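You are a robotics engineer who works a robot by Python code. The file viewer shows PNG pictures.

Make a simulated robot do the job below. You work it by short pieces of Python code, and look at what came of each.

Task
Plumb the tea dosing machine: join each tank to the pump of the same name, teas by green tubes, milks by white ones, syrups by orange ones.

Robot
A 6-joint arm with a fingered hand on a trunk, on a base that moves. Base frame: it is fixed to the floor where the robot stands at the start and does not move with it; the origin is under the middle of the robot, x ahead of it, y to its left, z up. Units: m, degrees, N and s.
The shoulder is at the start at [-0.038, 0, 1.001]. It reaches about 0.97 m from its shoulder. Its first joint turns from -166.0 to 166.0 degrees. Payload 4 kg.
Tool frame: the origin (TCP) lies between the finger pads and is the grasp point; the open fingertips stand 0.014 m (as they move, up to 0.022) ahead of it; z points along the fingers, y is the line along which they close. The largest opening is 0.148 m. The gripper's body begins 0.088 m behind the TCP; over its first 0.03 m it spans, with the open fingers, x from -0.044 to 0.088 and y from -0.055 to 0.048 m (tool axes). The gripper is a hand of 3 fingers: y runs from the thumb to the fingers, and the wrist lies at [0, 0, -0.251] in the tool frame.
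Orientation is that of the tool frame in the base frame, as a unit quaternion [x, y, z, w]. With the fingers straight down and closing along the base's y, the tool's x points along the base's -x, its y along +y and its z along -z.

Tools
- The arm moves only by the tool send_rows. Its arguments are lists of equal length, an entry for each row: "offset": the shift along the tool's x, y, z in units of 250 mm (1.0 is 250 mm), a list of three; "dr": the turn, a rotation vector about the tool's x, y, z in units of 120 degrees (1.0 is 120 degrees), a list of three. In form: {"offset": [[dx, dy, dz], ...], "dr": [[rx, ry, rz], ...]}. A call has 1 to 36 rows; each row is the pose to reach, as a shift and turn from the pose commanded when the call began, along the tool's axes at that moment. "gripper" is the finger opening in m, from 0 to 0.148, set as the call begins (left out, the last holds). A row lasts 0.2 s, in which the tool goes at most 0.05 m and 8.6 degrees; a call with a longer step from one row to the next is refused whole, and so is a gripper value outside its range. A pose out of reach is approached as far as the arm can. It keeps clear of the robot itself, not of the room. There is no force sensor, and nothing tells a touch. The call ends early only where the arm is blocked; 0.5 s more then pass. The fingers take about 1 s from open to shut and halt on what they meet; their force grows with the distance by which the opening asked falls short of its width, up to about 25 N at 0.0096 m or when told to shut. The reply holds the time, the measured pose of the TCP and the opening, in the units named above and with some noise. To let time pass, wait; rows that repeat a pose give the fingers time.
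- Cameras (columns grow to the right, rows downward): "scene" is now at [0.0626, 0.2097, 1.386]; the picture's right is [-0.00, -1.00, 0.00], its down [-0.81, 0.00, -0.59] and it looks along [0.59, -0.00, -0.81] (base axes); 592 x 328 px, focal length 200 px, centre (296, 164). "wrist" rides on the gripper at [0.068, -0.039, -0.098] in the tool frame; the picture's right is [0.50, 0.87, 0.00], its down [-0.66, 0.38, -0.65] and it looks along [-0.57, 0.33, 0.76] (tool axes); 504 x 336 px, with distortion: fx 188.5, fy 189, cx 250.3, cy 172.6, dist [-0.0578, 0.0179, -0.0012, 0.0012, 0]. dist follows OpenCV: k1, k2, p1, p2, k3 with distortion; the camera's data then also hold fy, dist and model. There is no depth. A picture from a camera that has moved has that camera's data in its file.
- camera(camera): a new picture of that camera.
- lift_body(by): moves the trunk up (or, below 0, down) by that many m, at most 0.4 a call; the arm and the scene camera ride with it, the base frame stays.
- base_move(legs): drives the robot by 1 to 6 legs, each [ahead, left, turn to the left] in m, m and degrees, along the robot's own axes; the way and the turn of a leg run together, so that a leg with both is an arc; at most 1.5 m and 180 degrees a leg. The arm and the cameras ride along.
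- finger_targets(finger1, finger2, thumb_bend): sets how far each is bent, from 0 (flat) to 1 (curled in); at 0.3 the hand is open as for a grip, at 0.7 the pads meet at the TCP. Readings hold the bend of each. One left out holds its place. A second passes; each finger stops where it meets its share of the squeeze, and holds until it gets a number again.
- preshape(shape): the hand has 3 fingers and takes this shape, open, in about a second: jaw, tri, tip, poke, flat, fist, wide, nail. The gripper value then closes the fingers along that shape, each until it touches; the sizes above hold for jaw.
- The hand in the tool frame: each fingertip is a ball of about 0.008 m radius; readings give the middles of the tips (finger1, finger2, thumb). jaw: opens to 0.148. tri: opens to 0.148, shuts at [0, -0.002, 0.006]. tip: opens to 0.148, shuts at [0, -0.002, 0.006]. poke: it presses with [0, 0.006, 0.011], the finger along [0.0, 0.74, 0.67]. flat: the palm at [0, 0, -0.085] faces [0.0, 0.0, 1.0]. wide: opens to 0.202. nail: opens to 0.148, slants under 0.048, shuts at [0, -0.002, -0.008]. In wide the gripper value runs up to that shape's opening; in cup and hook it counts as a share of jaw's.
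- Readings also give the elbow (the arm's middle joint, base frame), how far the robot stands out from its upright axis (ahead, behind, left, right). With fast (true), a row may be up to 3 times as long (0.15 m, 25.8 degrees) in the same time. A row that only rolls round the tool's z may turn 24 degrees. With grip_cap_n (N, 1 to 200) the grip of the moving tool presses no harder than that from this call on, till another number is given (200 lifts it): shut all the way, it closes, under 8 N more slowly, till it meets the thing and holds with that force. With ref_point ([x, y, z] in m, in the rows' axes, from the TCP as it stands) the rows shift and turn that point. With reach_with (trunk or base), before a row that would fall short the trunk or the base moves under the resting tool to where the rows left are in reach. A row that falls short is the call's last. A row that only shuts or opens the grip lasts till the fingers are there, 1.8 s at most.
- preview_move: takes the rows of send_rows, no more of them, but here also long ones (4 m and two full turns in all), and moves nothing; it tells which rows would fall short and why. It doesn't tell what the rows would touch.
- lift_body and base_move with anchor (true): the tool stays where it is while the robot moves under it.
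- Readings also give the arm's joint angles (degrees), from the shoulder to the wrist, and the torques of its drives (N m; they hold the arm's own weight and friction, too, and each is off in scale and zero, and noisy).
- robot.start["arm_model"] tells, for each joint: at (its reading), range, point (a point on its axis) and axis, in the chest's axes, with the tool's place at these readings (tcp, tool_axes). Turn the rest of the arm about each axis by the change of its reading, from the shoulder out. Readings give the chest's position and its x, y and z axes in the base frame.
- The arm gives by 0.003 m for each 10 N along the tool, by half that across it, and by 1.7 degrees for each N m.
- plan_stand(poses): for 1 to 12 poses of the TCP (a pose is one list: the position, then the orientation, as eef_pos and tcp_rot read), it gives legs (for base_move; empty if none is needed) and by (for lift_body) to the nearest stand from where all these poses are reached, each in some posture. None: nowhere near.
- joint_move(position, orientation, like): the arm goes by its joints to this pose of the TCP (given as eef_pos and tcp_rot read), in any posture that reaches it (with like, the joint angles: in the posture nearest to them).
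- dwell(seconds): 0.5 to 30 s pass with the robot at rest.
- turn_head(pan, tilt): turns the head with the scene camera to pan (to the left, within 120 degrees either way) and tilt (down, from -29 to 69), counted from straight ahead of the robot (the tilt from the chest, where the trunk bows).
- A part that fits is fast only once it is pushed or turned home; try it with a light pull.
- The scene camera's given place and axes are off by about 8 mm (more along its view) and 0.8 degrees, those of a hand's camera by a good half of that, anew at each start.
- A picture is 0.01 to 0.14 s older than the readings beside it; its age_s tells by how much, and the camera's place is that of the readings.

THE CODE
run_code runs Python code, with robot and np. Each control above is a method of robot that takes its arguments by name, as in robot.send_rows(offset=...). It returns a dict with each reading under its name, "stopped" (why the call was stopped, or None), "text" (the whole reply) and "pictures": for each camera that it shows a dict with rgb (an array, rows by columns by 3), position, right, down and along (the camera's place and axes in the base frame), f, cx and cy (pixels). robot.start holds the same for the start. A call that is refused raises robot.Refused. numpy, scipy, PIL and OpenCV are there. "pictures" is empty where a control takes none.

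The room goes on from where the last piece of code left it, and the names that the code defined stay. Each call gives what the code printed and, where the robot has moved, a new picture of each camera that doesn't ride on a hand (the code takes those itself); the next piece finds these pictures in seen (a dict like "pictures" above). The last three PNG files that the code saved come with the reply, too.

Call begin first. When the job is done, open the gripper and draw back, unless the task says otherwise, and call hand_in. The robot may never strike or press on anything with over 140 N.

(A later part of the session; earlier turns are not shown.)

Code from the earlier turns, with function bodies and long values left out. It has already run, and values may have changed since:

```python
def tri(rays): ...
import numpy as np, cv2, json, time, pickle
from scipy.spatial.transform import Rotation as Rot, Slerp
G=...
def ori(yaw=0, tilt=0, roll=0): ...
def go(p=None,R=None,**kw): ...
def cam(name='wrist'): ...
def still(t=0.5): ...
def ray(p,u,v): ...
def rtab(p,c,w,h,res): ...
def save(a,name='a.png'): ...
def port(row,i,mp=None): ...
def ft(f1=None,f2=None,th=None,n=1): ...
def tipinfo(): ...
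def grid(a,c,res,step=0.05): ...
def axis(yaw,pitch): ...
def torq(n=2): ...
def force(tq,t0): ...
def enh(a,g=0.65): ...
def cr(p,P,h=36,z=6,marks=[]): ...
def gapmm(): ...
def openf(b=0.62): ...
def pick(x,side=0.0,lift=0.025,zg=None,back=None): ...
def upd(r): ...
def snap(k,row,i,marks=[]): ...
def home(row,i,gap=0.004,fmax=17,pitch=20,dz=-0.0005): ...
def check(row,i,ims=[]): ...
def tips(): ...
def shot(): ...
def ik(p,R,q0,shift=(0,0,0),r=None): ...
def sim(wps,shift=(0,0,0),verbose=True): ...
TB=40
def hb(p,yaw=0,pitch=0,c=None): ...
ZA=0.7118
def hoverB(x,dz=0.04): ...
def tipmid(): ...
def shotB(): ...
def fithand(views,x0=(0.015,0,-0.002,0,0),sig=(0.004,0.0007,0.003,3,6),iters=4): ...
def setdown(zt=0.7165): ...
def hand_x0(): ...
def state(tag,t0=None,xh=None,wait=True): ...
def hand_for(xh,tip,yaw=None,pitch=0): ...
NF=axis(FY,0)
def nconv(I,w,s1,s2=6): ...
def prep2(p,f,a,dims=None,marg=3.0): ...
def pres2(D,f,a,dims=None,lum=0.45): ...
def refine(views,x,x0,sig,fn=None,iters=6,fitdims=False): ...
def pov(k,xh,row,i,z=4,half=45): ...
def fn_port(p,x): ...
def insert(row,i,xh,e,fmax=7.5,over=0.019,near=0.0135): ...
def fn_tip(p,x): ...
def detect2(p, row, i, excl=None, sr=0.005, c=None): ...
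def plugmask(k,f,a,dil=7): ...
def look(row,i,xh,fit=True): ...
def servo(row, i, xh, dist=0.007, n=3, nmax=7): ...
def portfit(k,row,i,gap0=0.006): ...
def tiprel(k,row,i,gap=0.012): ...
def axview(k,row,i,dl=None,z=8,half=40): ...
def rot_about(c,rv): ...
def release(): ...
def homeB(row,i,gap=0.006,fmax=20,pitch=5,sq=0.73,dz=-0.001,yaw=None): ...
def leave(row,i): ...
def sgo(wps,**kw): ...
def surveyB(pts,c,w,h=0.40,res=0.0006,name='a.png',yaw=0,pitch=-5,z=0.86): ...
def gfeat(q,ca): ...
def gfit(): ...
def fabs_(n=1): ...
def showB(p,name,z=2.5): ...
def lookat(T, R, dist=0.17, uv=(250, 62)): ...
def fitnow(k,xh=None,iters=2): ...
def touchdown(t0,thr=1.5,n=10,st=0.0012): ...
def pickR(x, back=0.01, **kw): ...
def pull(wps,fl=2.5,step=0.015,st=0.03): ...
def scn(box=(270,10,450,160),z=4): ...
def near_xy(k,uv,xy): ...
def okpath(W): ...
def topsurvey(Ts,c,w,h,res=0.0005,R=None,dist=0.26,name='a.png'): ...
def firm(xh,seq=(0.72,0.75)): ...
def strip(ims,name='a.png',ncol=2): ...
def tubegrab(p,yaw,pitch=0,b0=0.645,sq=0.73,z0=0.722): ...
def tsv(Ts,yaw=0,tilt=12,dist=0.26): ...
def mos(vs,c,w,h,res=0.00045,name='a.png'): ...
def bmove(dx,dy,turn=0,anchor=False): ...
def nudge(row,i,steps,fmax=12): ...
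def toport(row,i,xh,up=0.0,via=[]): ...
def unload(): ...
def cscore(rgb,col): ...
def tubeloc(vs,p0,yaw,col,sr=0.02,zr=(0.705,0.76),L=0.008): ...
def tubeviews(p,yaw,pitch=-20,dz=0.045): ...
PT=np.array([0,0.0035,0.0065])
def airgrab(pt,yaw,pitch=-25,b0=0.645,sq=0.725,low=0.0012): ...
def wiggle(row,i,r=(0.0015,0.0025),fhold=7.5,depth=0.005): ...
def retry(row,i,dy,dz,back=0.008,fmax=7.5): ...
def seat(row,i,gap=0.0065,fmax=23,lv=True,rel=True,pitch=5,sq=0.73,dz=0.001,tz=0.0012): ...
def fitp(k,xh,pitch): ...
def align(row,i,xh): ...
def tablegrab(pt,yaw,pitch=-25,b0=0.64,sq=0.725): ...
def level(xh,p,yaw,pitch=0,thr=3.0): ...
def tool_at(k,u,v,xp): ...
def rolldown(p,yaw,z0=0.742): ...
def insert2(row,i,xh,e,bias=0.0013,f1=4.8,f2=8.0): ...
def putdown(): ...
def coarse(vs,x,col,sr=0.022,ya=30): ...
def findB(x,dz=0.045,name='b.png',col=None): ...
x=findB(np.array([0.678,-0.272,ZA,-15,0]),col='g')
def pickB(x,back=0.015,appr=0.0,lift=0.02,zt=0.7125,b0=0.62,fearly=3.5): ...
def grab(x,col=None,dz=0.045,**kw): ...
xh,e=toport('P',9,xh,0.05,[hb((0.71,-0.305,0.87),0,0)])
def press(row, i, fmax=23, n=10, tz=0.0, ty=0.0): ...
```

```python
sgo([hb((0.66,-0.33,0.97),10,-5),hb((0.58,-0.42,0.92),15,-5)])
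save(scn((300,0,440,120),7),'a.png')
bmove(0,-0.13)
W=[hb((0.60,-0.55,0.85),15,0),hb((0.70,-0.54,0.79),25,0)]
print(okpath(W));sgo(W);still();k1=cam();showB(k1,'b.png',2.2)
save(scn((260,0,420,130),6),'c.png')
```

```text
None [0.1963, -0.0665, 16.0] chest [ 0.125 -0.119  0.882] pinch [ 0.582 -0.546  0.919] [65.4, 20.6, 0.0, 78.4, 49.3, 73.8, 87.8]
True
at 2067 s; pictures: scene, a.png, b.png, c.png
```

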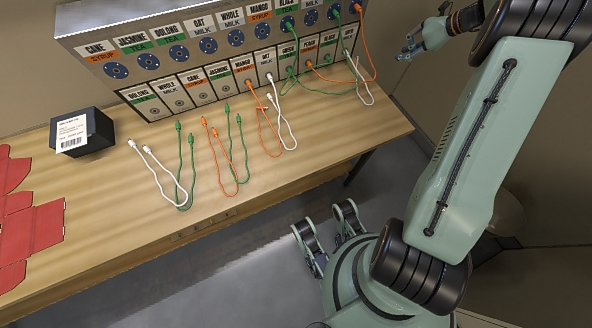

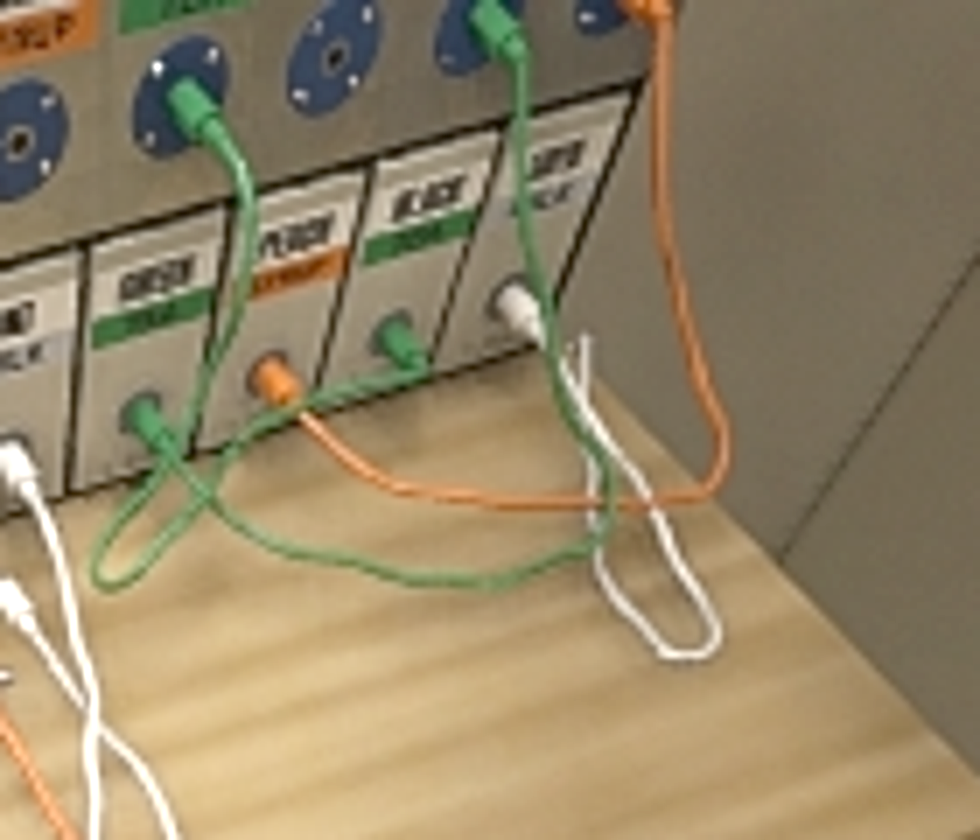

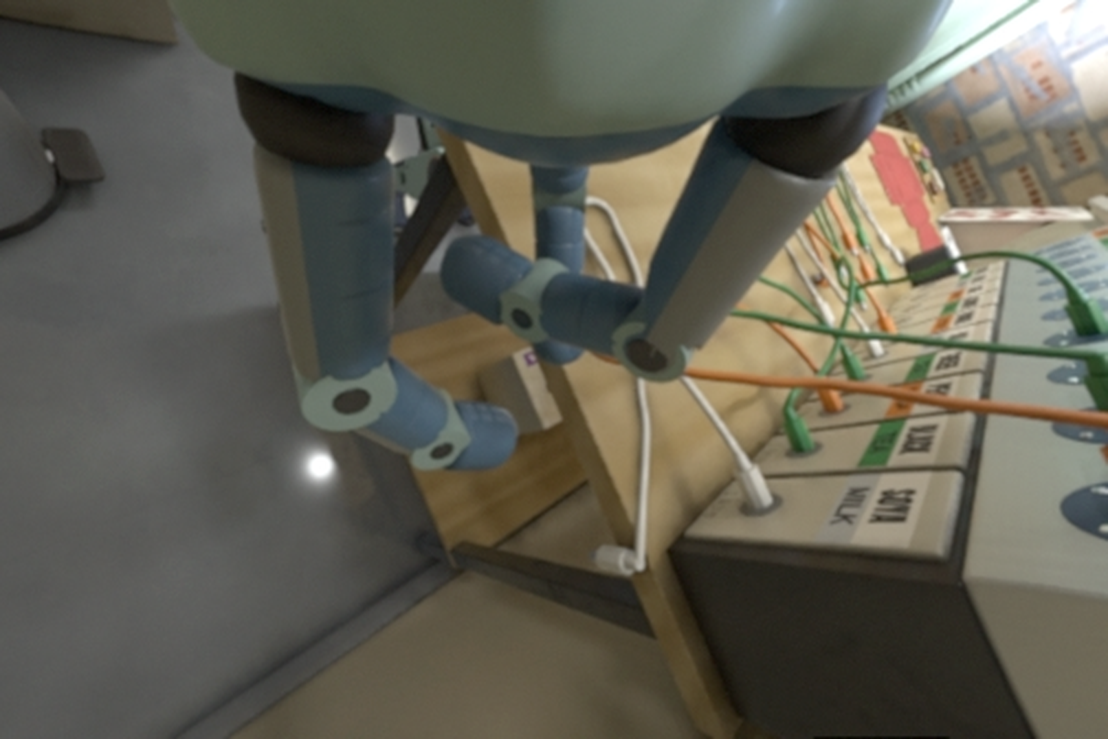

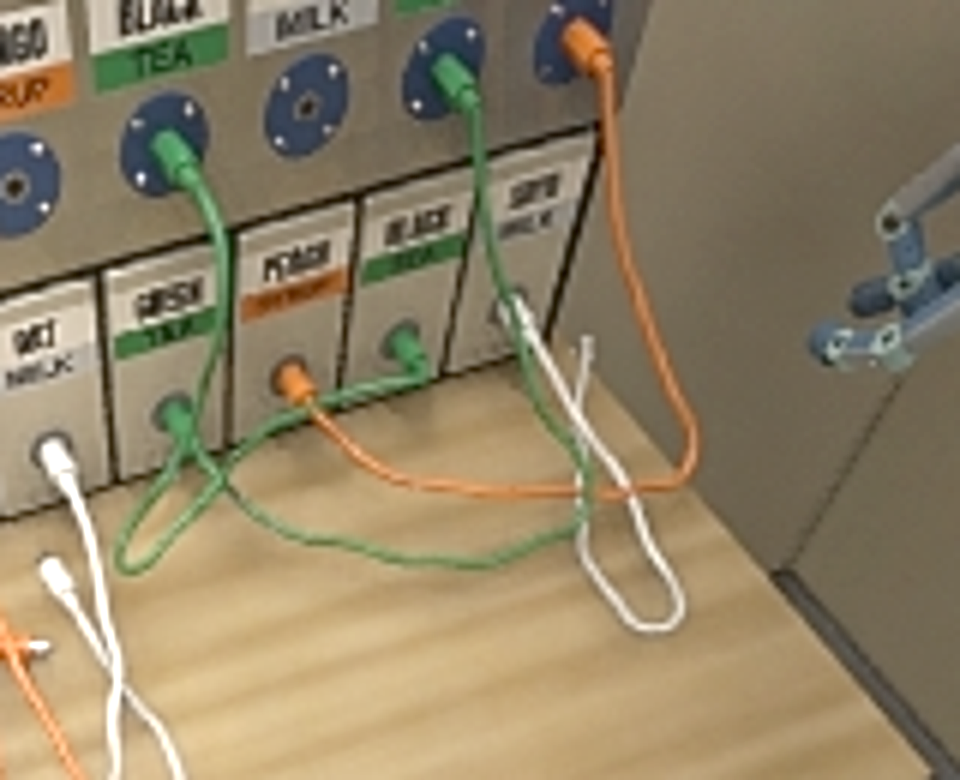

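```python
ft(0.635,0.635)
W=[hb((0.755,-0.50,0.765),15,0)];print(okpath(W));sgo(W,step=0.02);still();k2=cam()
W=[hb((0.76,-0.475,0.745),12,0)];sgo(W,step=0.01);still();k3=cam()
def rr(k,u,v,z=1): return ray(k,503-u/z,335-v/z)
showB(k2,'b.png',2);showB(k3,'c.png',2)
pt,yw=tubeloc([k1,k2,k3],(0.79,-0.448),-25,'w',zr=(0.704,0.73));print(G.last['joint angles'])
```

```text
True
tube 0.12 [ 0.7896 -0.4489  0.7152] (-35, 0)
[43.6, 34.2, 0.0, 80.6, 62.5, 45.9, 85.7]
at 2072 s; pictures: scene, b.png, c.png, a.png
```

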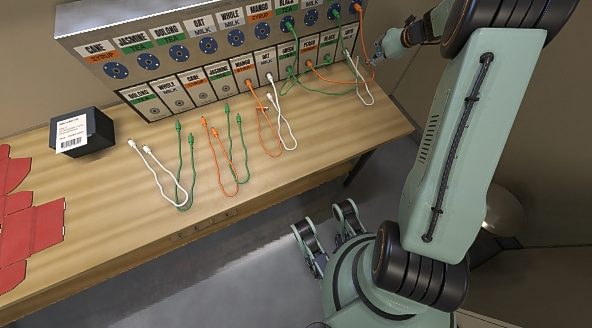

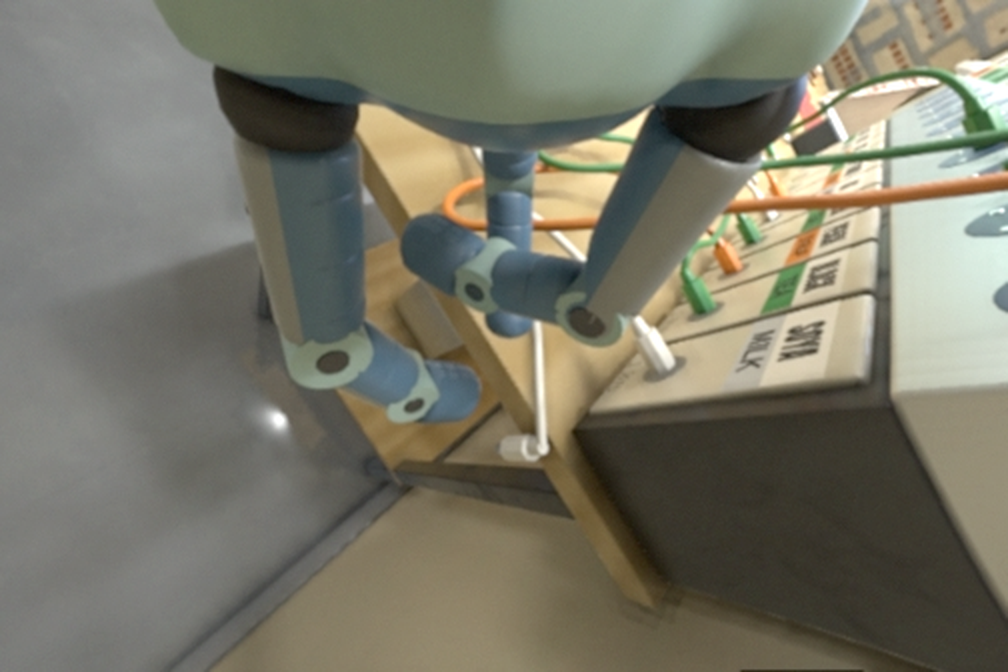

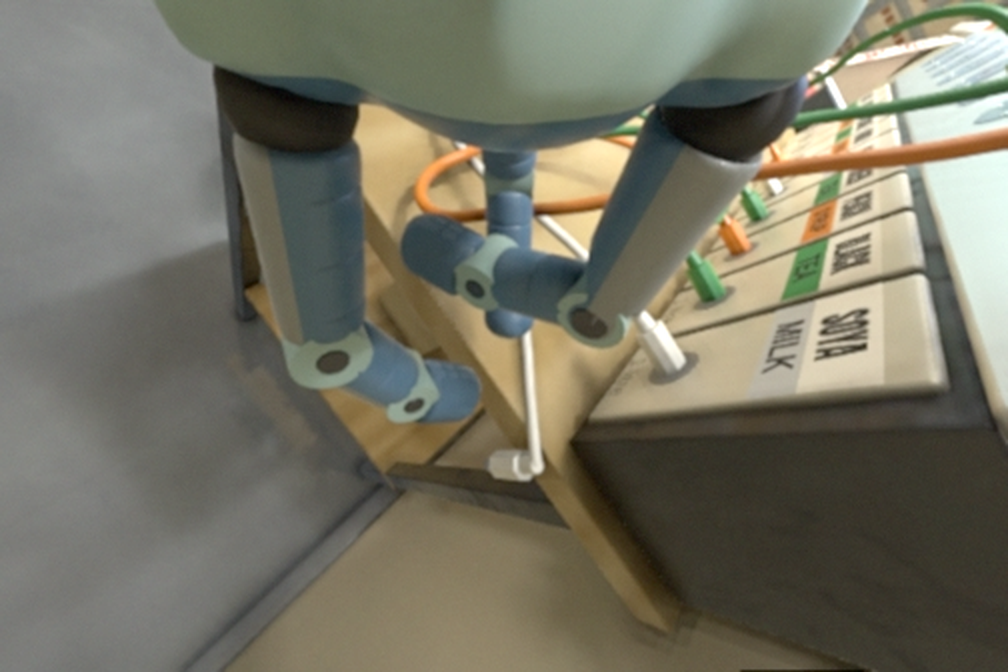

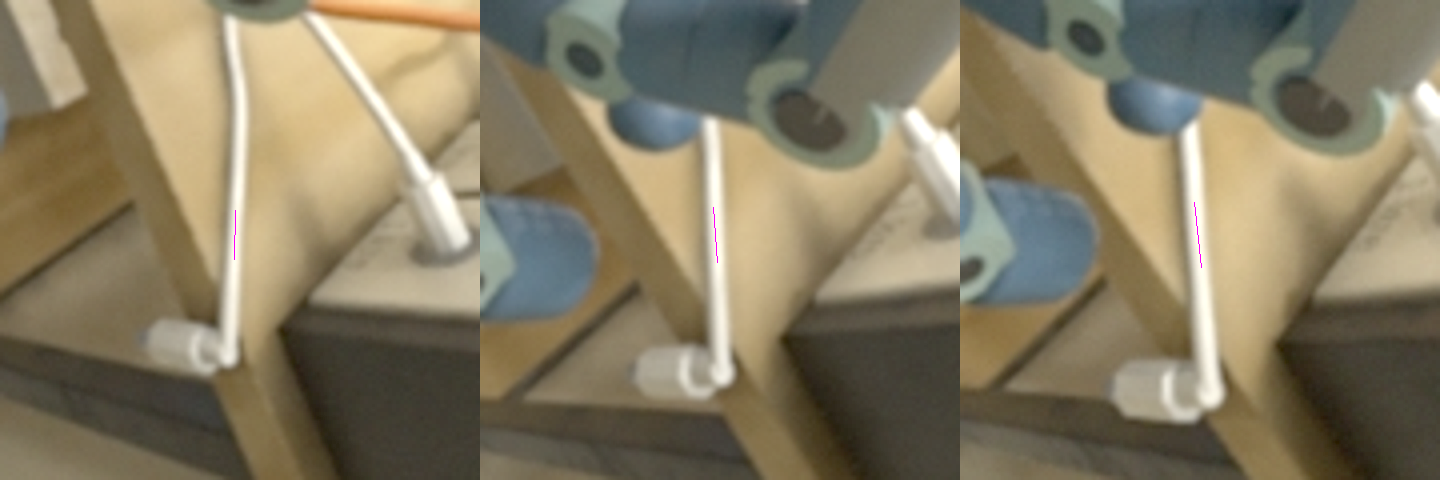

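```python
E=tri([rr(k1,640,568,2.2),rr(k2,543,449,2),rr(k3,537,468,2)]);print(E)
pt,yw=tubeloc([k1,k2,k3],(0.797,-0.453),-30,'w',zr=(0.7075,0.7125))
```

```text
(array([ 0.82218395, -0.47078108,  0.71384959]), [0.0008987078786922995, 0.00032754694378669844, 0.0006846465747470008])
tube 0.12 [ 0.798  -0.4513  0.7117] (-20, -20)
at 2072 s; pictures: a.png
```

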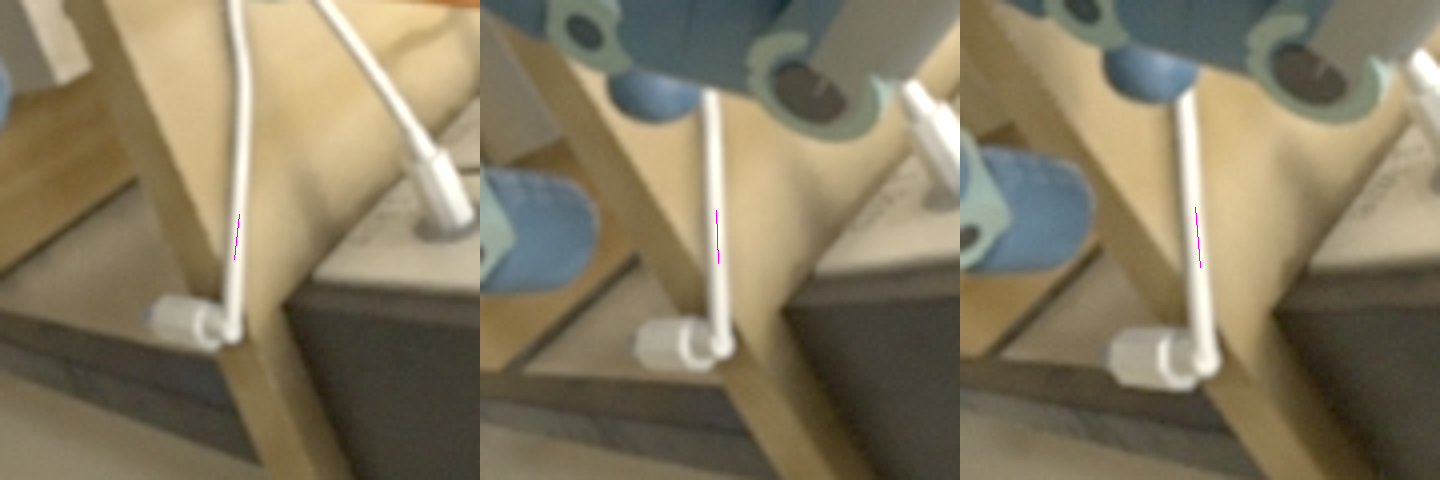

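```python
sgo([hb((0.79,-0.46,0.747),0,-8,PT)],step=0.008)
tablegrab((0.797,-0.4525),0,-8,b0=0.638)
showB(cam(),'a.png',2)
```

```text
down [ 0.797  -0.4525  0.7173] [ 0.7901 -0.4533  0.7153] [-0.2  0.2  2.8]
[0.5 0.1 1.9] r [ 7.3  6.5 27.8] z [  5.7   4.7 -38.4] gap -2.9 mid [0.3 2.2 5.2] bend [0.71, 0.71, 1.0] [ 0.7963 -0.4522  0.7174]
gap -2.9
at 2086 s; pictures: scene, b.png, a.png
```

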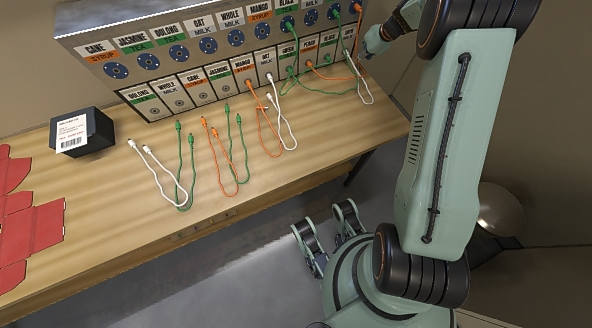

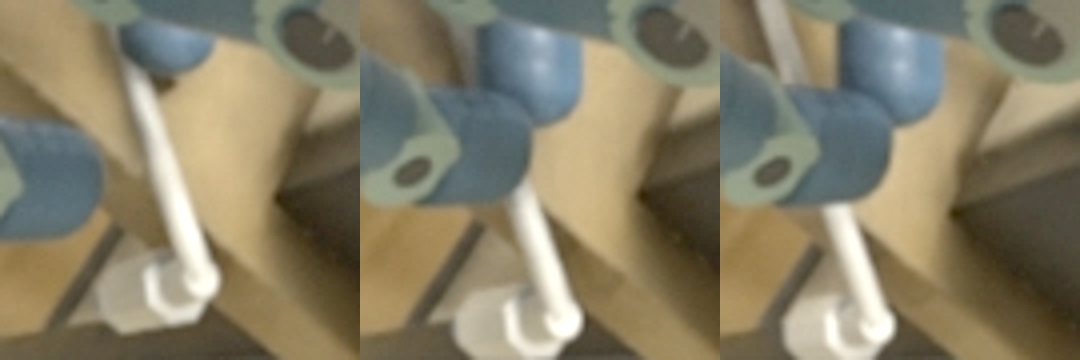

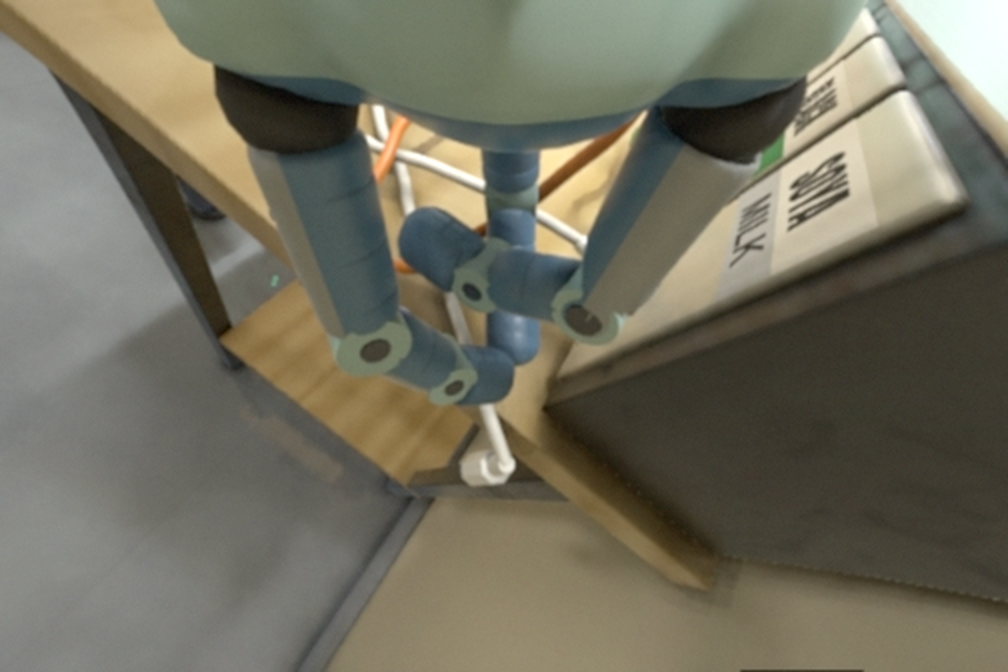

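```python
openf(0.635)
sgo([hb((0.775,-0.50,0.755),5,-5,PT)],step=0.01);still();k1=cam()
sgo([hb((0.74,-0.54,0.77),15,-5,PT)],step=0.015);still();k2=cam()
sgo([hb((0.78,-0.535,0.735),10,-5,PT)],step=0.015);still();k3=cam()
c=np.array([0.80,-0.47,0.708])
strip([np.array(grid(rtab(k,c,0.10,0.10,0.00022),c,0.00022,0.02)) for k in (k1,k2,k3)],'b.png',3)
pt,yw=tubeloc([k1,k2,k3],(0.80,-0.468),-35,'w',zr=(0.70,0.72))
```

```text
tube 0.04 [ 0.8112 -0.452   0.7   ] (-35, 0)
at 2092 s; pictures: scene, b.png, a.png
```

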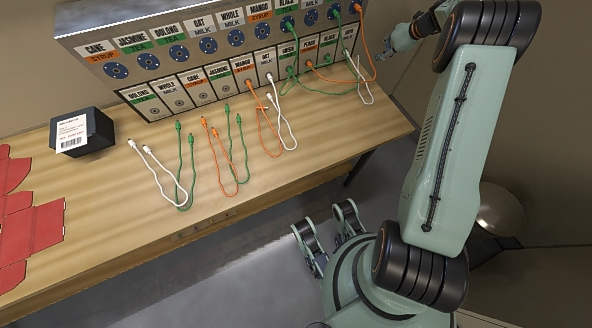

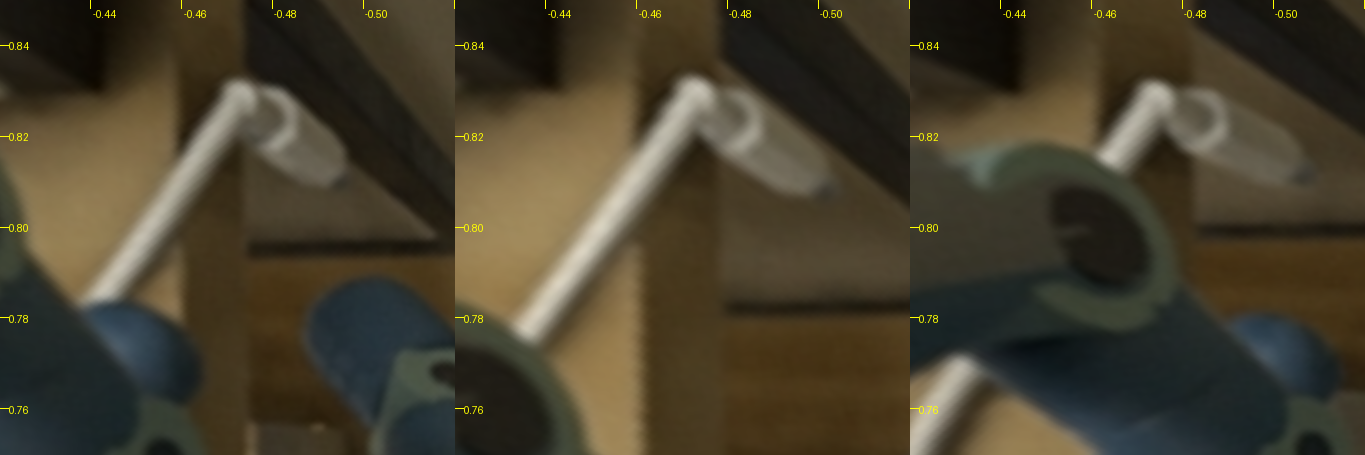

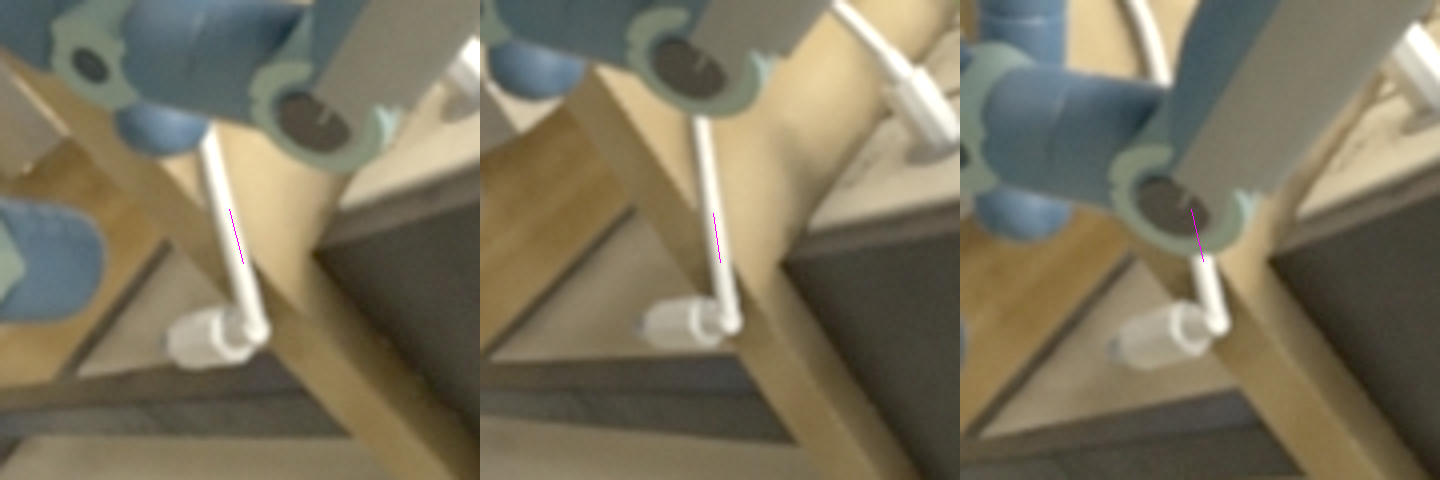

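```python
def hbk(p,yaw,pitch,bank,c=None):
    R=Rot.from_euler('z',yaw,degrees=True).as_matrix()@Rot.from_euler('x',bank,degrees=True).as_matrix()@ori(0,TB+pitch,-90)
    return np.array(p,float)-R@(PT if c is None else c),R
g=np.array([0.805,-0.4565,0.7085]);A=(-12,-8,24)
W=[hbk(g+[-0.02,-0.035,0.04],*A),hbk(g+[0,0,0.022],*A)]
print(sim(W+[hbk(g,*A)]),okpath(W+[hbk(g,*A)]))
G.ims=[];ft(0.645,0.645);sgo(W,step=0.01);still();t0=torq(2);shotB()
g2=g+[0,0,0.008];go(*hbk(g2,*A),step=0.006)
for i in range(8):
    g2[2]-=0.0012;go(*hbk(g2,*A));F=force(torq(2),t0)
    if np.linalg.norm(F)>2.0: break
print(g2.round(4),F.round(1),tipmid().round(4));shotB()
ft(0.69,0.69);ft(0.725,0.725,None,2);print(tipinfo(),tipmid().round(4),force(torq(2),t0).round(1));shotB()
go(G.cp+[-0.003,-0.012,0.01],step=0.005);still();shotB();print(gapmm());save(np.hstack(G.ims))
```

```text
sim ok True end [ 40.  44.   0.  67.  58.  51. 126.] margin [119.  74.  99.  59. 106.  58.  44.] min|q6| 51.0 maxstep 4.0 E 0.0002
True True
[ 0.805  -0.4565  0.7093] [-0.4  0.7  3. ] [ 0.7978 -0.4542  0.7079]
r [11.1  7.2 28.4] z [  7.4   4.6 -39.6] gap 1.8 mid [2.2 2.4 6. ] bend [0.69, 0.71, 1.0] [ 0.8029 -0.4596  0.7113] [-0.8  1.5  4.2]
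-0.37278015768639783
at 2109 s; pictures: scene, a.png
```

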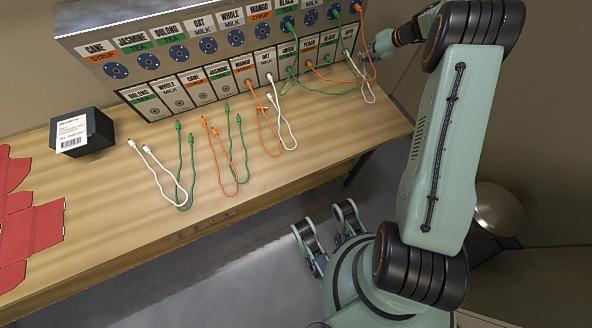

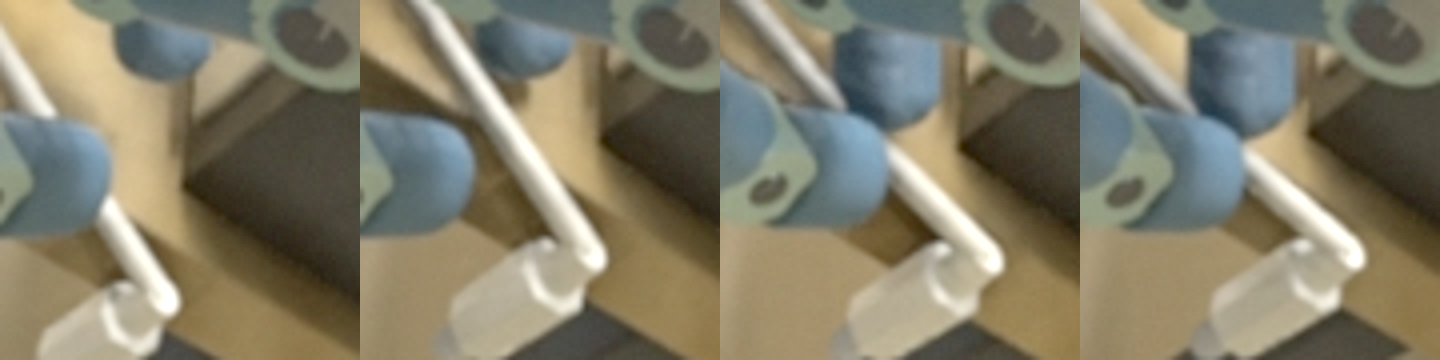

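```python
W=[hbk((0.785,-0.52,0.718),-20,-8,20),hbk((0.72,-0.56,0.72),-28,-8,12),hbk((0.64,-0.56,0.73),-30,-8,5)]
print(sim(W),okpath(W));ims=[];G.ims=[]
for w in W:
    sgo([w],step=0.01);still();shotB();ims.append(scn((290,10,430,140),3.4));print(round(gapmm(),1))
strip(ims,'a.png',3);save(np.hstack(G.ims),'c.png');showB(cam(),'b.png',2)
```

```text
sim ok True end [ 50.  27.   0.  96.  57.  28. 119.] margin [114.  74.  99.  51. 106.  62.  41.] min|q6| 28.0 maxstep 4.0 E 0.0
True True
-0.4
0.6
0.6
at 2118 s; pictures: scene, a.png, c.png, b.png
```

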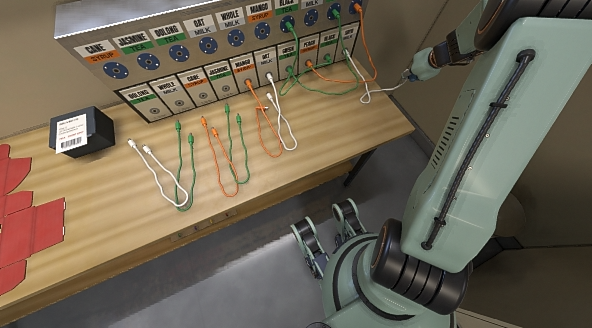

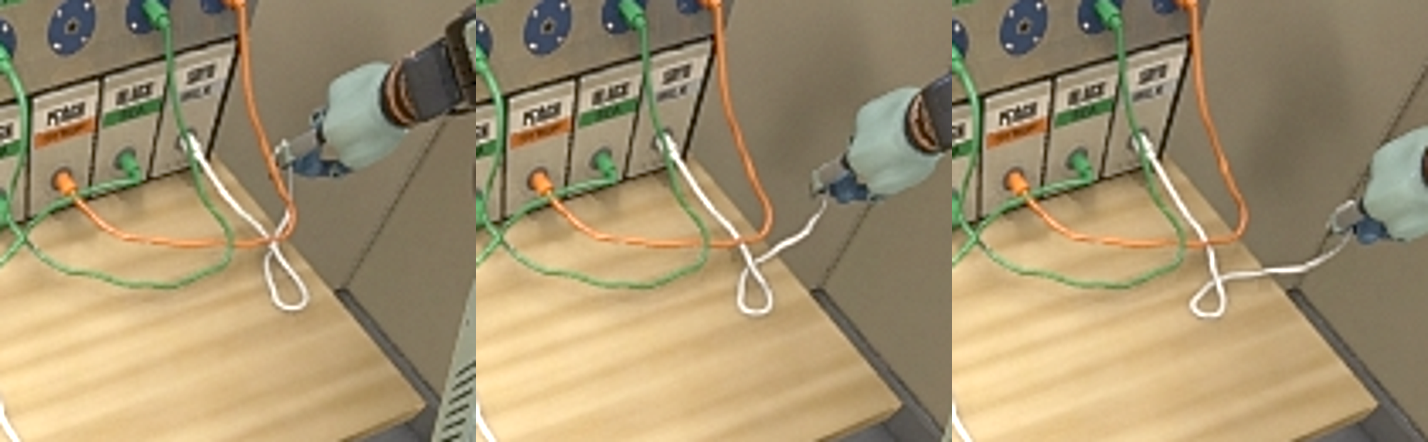

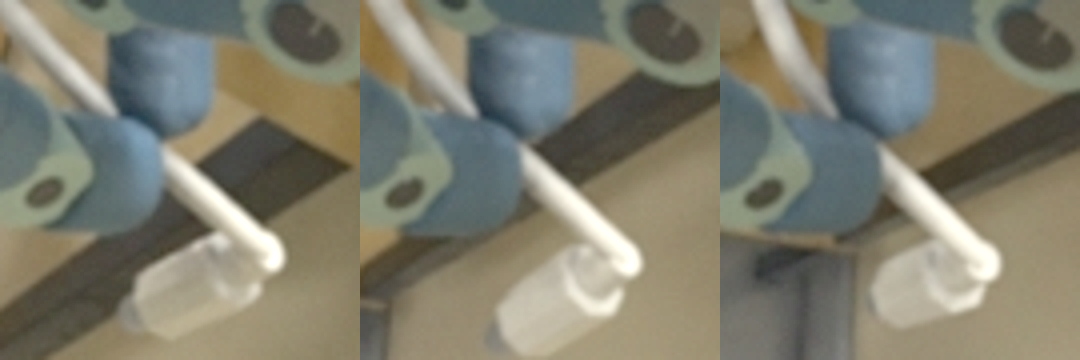

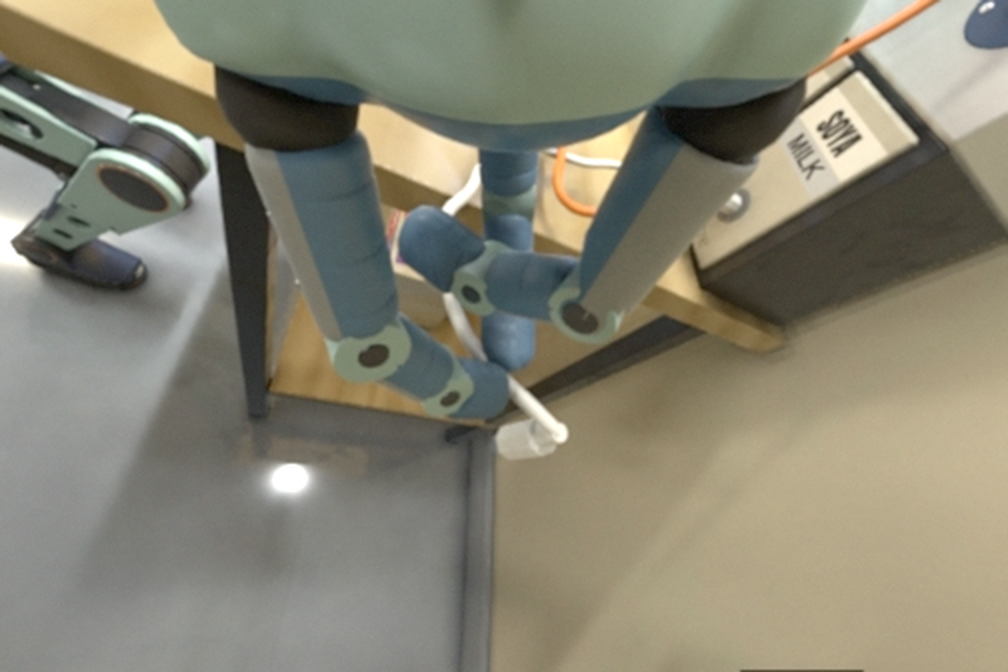

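```python
W=[hbk((0.64,-0.50,0.83),-10,-10,0),hbk((0.62,-0.41,0.88),20,-10,0),hbk((0.59,-0.32,0.86),50,-10,0),hbk((0.57,-0.26,0.80),75,-10,0)]
print(sim(W),okpath(W));ims=[];G.ims=[]
for w in W:
    sgo([w],step=0.012);still();shotB();ims.append(scn((270,10,430,150),3.8));print(round(gapmm(),1))
    if gapmm()<-2: break
strip(ims,'a.png',2);showB(cam(),'b.png',2)
```

```text
sim ok True end [ 39.  10.   0. 107.  39.  70.  47.] margin [113.  91.  99.  40. 106.  44.  54.] min|q6| 28.0 maxstep 4.0 E 0.0
True True
0.6
-0.6
-0.6
-0.6
at 2134 s; pictures: scene, a.png, b.png
```

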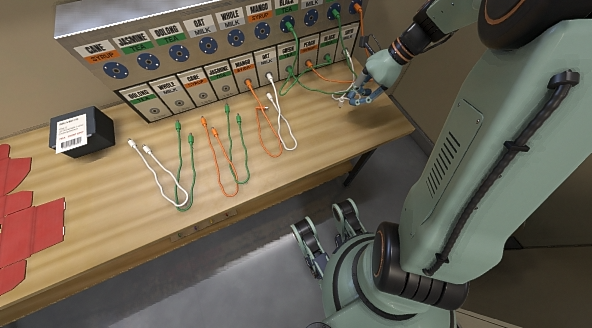

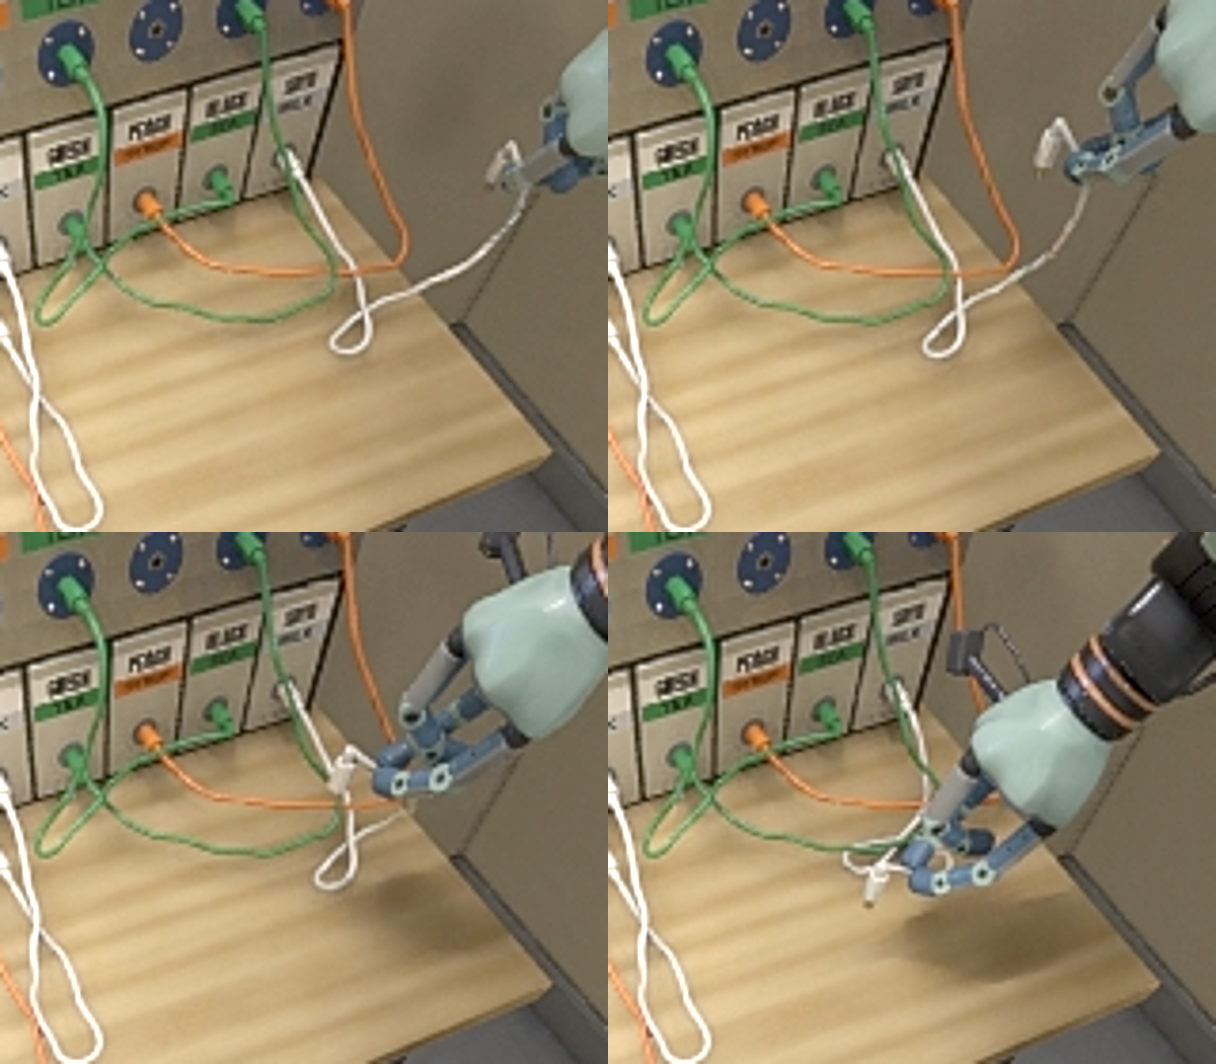

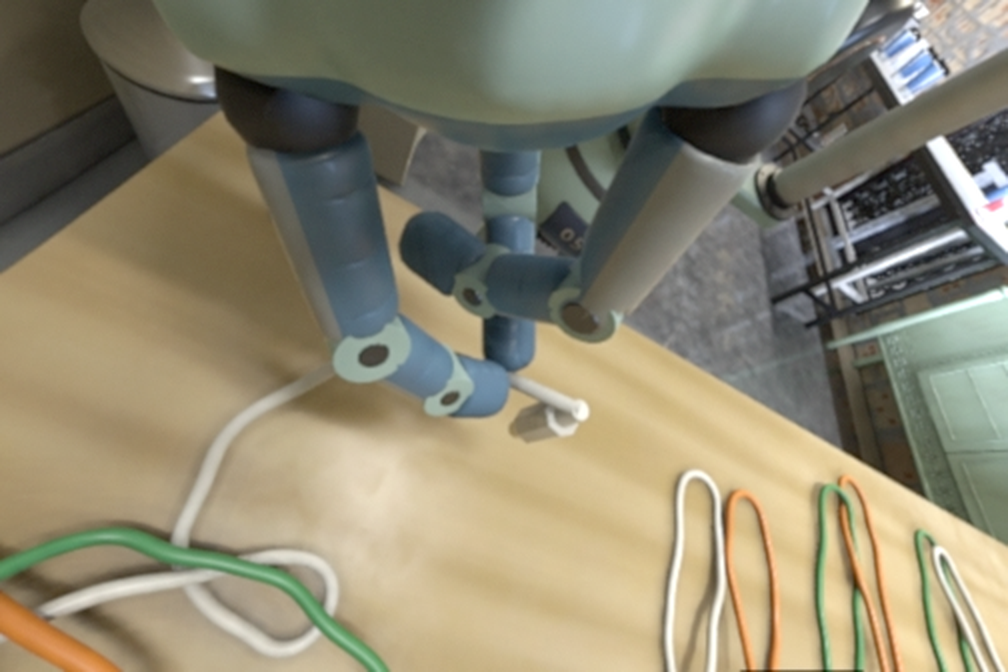

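```python
G.ims=[]
W=[hbk((0.545,-0.19,0.765),75,-15,0),hbk((0.545,-0.19,0.738),75,-15,0),hbk((0.54,-0.215,0.725),75,-15,0),hbk((0.535,-0.245,0.718),75,-15,0)]
print(sim(W),okpath(W))
for w in W:
    sgo([w],step=0.008);still(0.7);shotB()
print(gapmm());save(np.hstack(G.ims),'a.png');showB(cam(),'b.png',2)
```

```text
sim ok True end [ 36.  11.   0. 120.  40.  54.  41.] margin [125.  87.  99.  25. 123.  45. 120.] min|q6| 53.0 maxstep 3.0 E 0.0
True True
-0.5779378810743978
at 2146 s; pictures: scene, a.png, b.png
```

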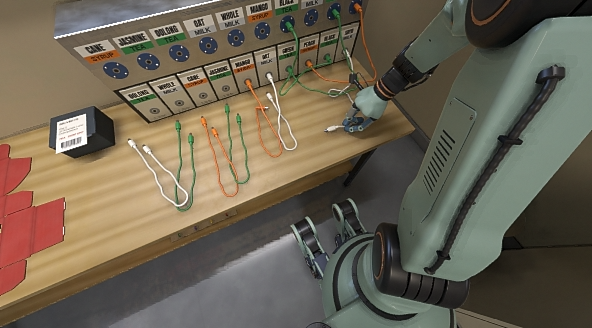

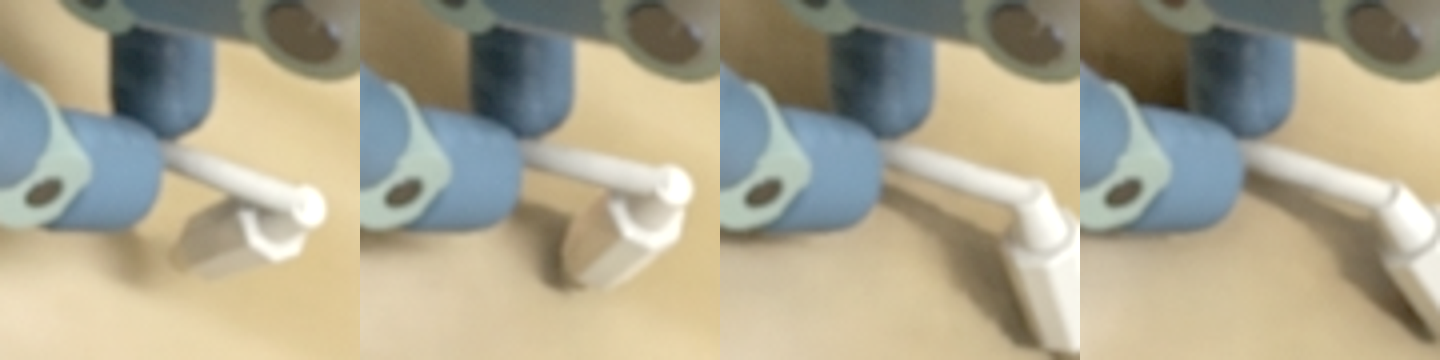

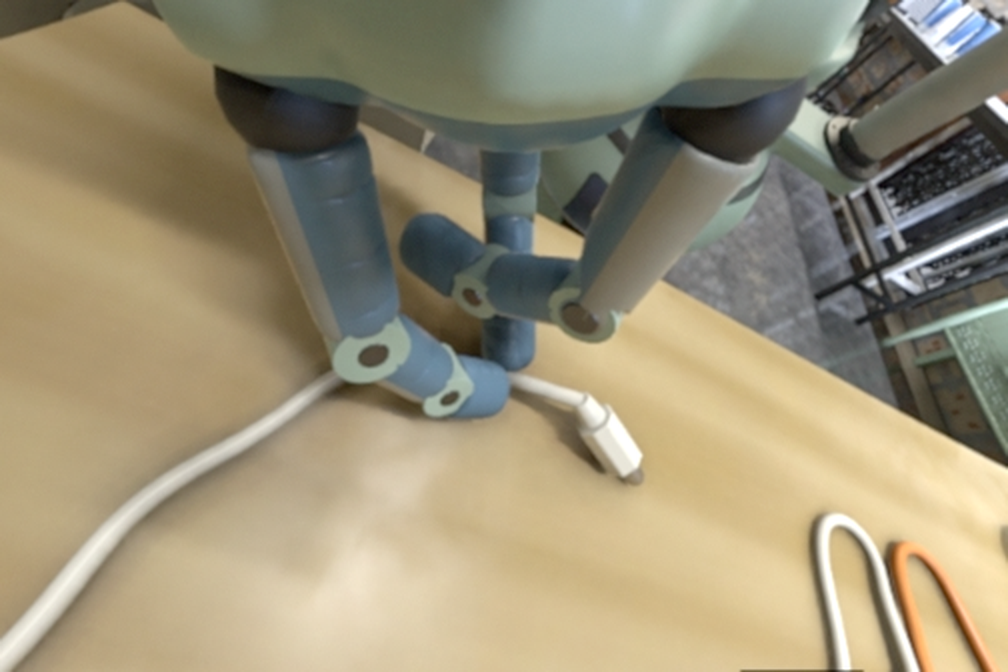

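```python
ft(0.69,0.69);ft(0.665,0.665);ft(0.64,0.64);still();go(G.cp+[0,0,0.06],step=0.012);openf(0.62)
sgo([hb((0.54,-0.30,0.83),60,-10)]);still();k=cam();c=(0.57,-0.27,0.711);save(np.array(grid(rtab(k,c,0.26,0.26,0.0004),c,0.0004,0.02)))
```

```text
at 2154 s; pictures: scene, a.png
```

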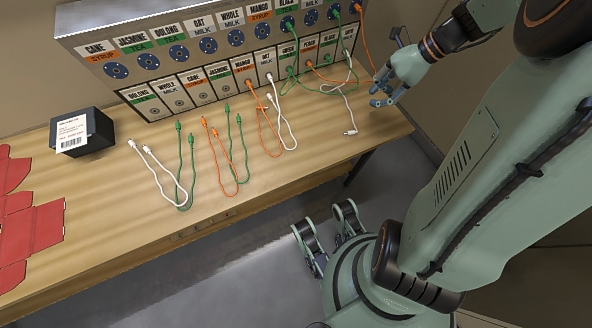

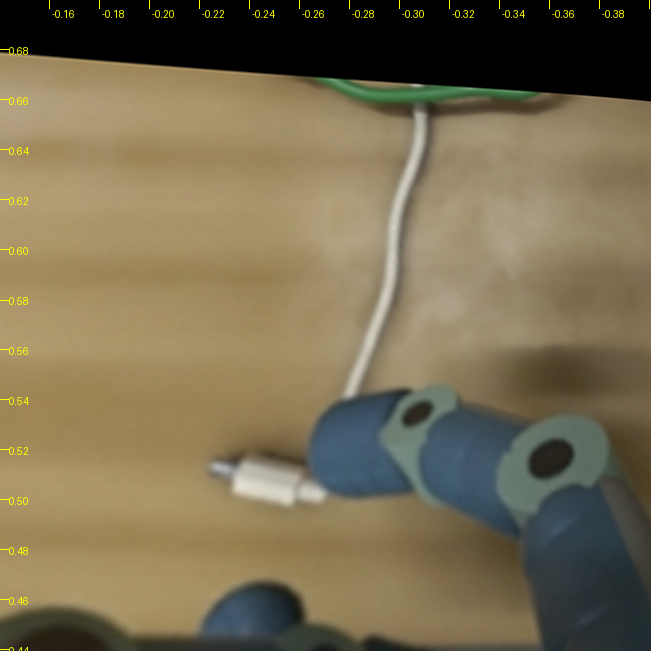

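```python
xh=grab([0.510,-0.235,ZA,80,0],'w');print(G.last['joint angles'])
```

```text
coarse [ 7.607414e+02  5.100000e-01 -2.350000e-01  8.000000e+01]
plug [ 5.10000e-01 -2.36500e-01  7.10700e-01  7.99758e+01 -2.10000e-02] 1.16
down 0.7136 [ 0.5063 -0.2526  0.7149] [ 0.9 -0.1  4.6]
shut 11.4 [ 0.5062 -0.2486  0.715 ] [-0.4 -1.1  3.9]
shut 8.5 [ 0.5066 -0.2472  0.7144] [-0.  -0.1  0.2]
up plug [17.7  2.9  2.3] [  1.8 -10.6] tips [2.5 0.8 4. ] rel z -1.8 gap 9.6 [-0.3 -0.4  0.2] cost 1.18
sq 0.75 plug [18.4  2.3  1.6] [ 3.6 -2. ] tips [3.3 0.8 4.8] rel z -3.2 gap 8.0  cost 0.99
r [11.3 13.1 27.8] z [  7.2   7.7 -38.5] gap 8.0 mid [-0.8  2.4  7.4] bend [0.68, 0.67, 1.0]
[44.6, 16.0, 0.0, 117.9, 44.4, 70.4, 26.3]
at 2173 s; pictures: scene, b.png, a.png
```

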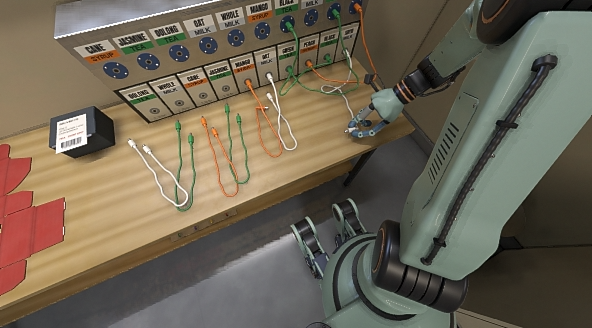

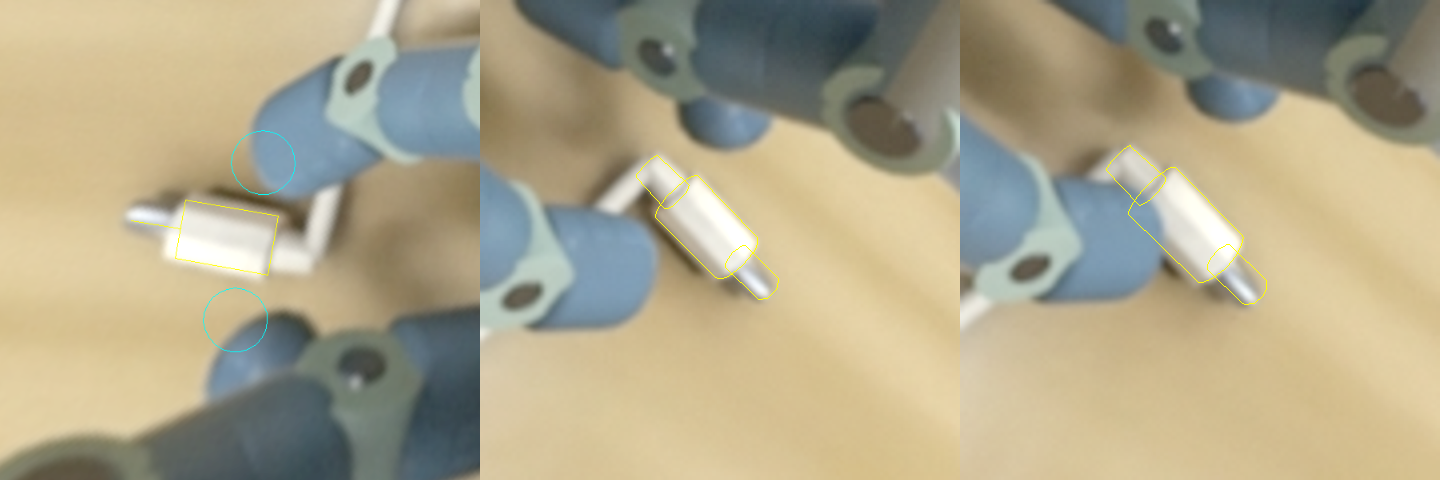

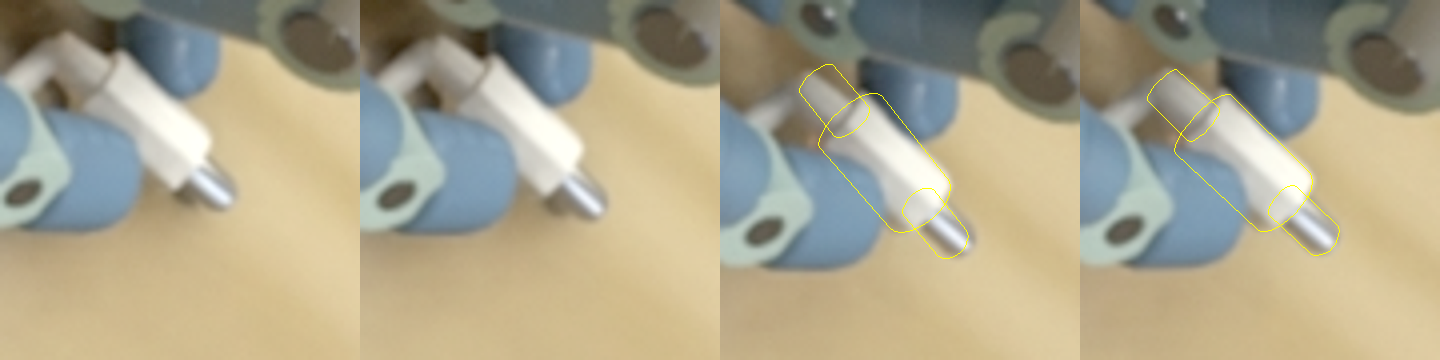

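```python
W=[hb((0.515,-0.245,0.79),80,0),hb((0.54,-0.245,0.86),75,0),hb((0.59,-0.245,0.92),60,0)]
print(sim(W),okpath(W));ims=[];G.ims=[]
for w in W:
    sgo([w],step=0.01);xh=state('up',None,xh);ims.append(scn((280,10,420,150),3.6));print(fabs_().round(1))
strip(ims,'a.png',3);save(np.hstack(G.ims),'c.png');showB(cam(),'b.png',2)
```

```text
sim ok True end [ 43.   1.   0. 103.  49.  81.  62.] margin [119.  85.  99.  29. 115.  32. 110.] min|q6| 70.0 maxstep 5.0 E 0.0
True True
up plug [18.6  2.1  1.1] [ 6.2 -2. ] tips [3.3 0.8 4.8] rel z -3.7 gap 8.0  cost 1.21
[ 0.3  0.3 -0.5]
up plug [18.4  1.8  1.5] [4.6 0.4] tips [3.3 0.8 4.8] rel z -3.3 gap 8.0  cost 1.09
[ 0.6  0.3 -0.4]
up plug [18.6  2.   0.9] [-1.  11.4] tips [3.3 0.8 4.8] rel z -3.9 gap 8.0  cost 1.22
[ 0.6  0.2 -0.3]
at 2180 s; pictures: scene, a.png, c.png, b.png
```

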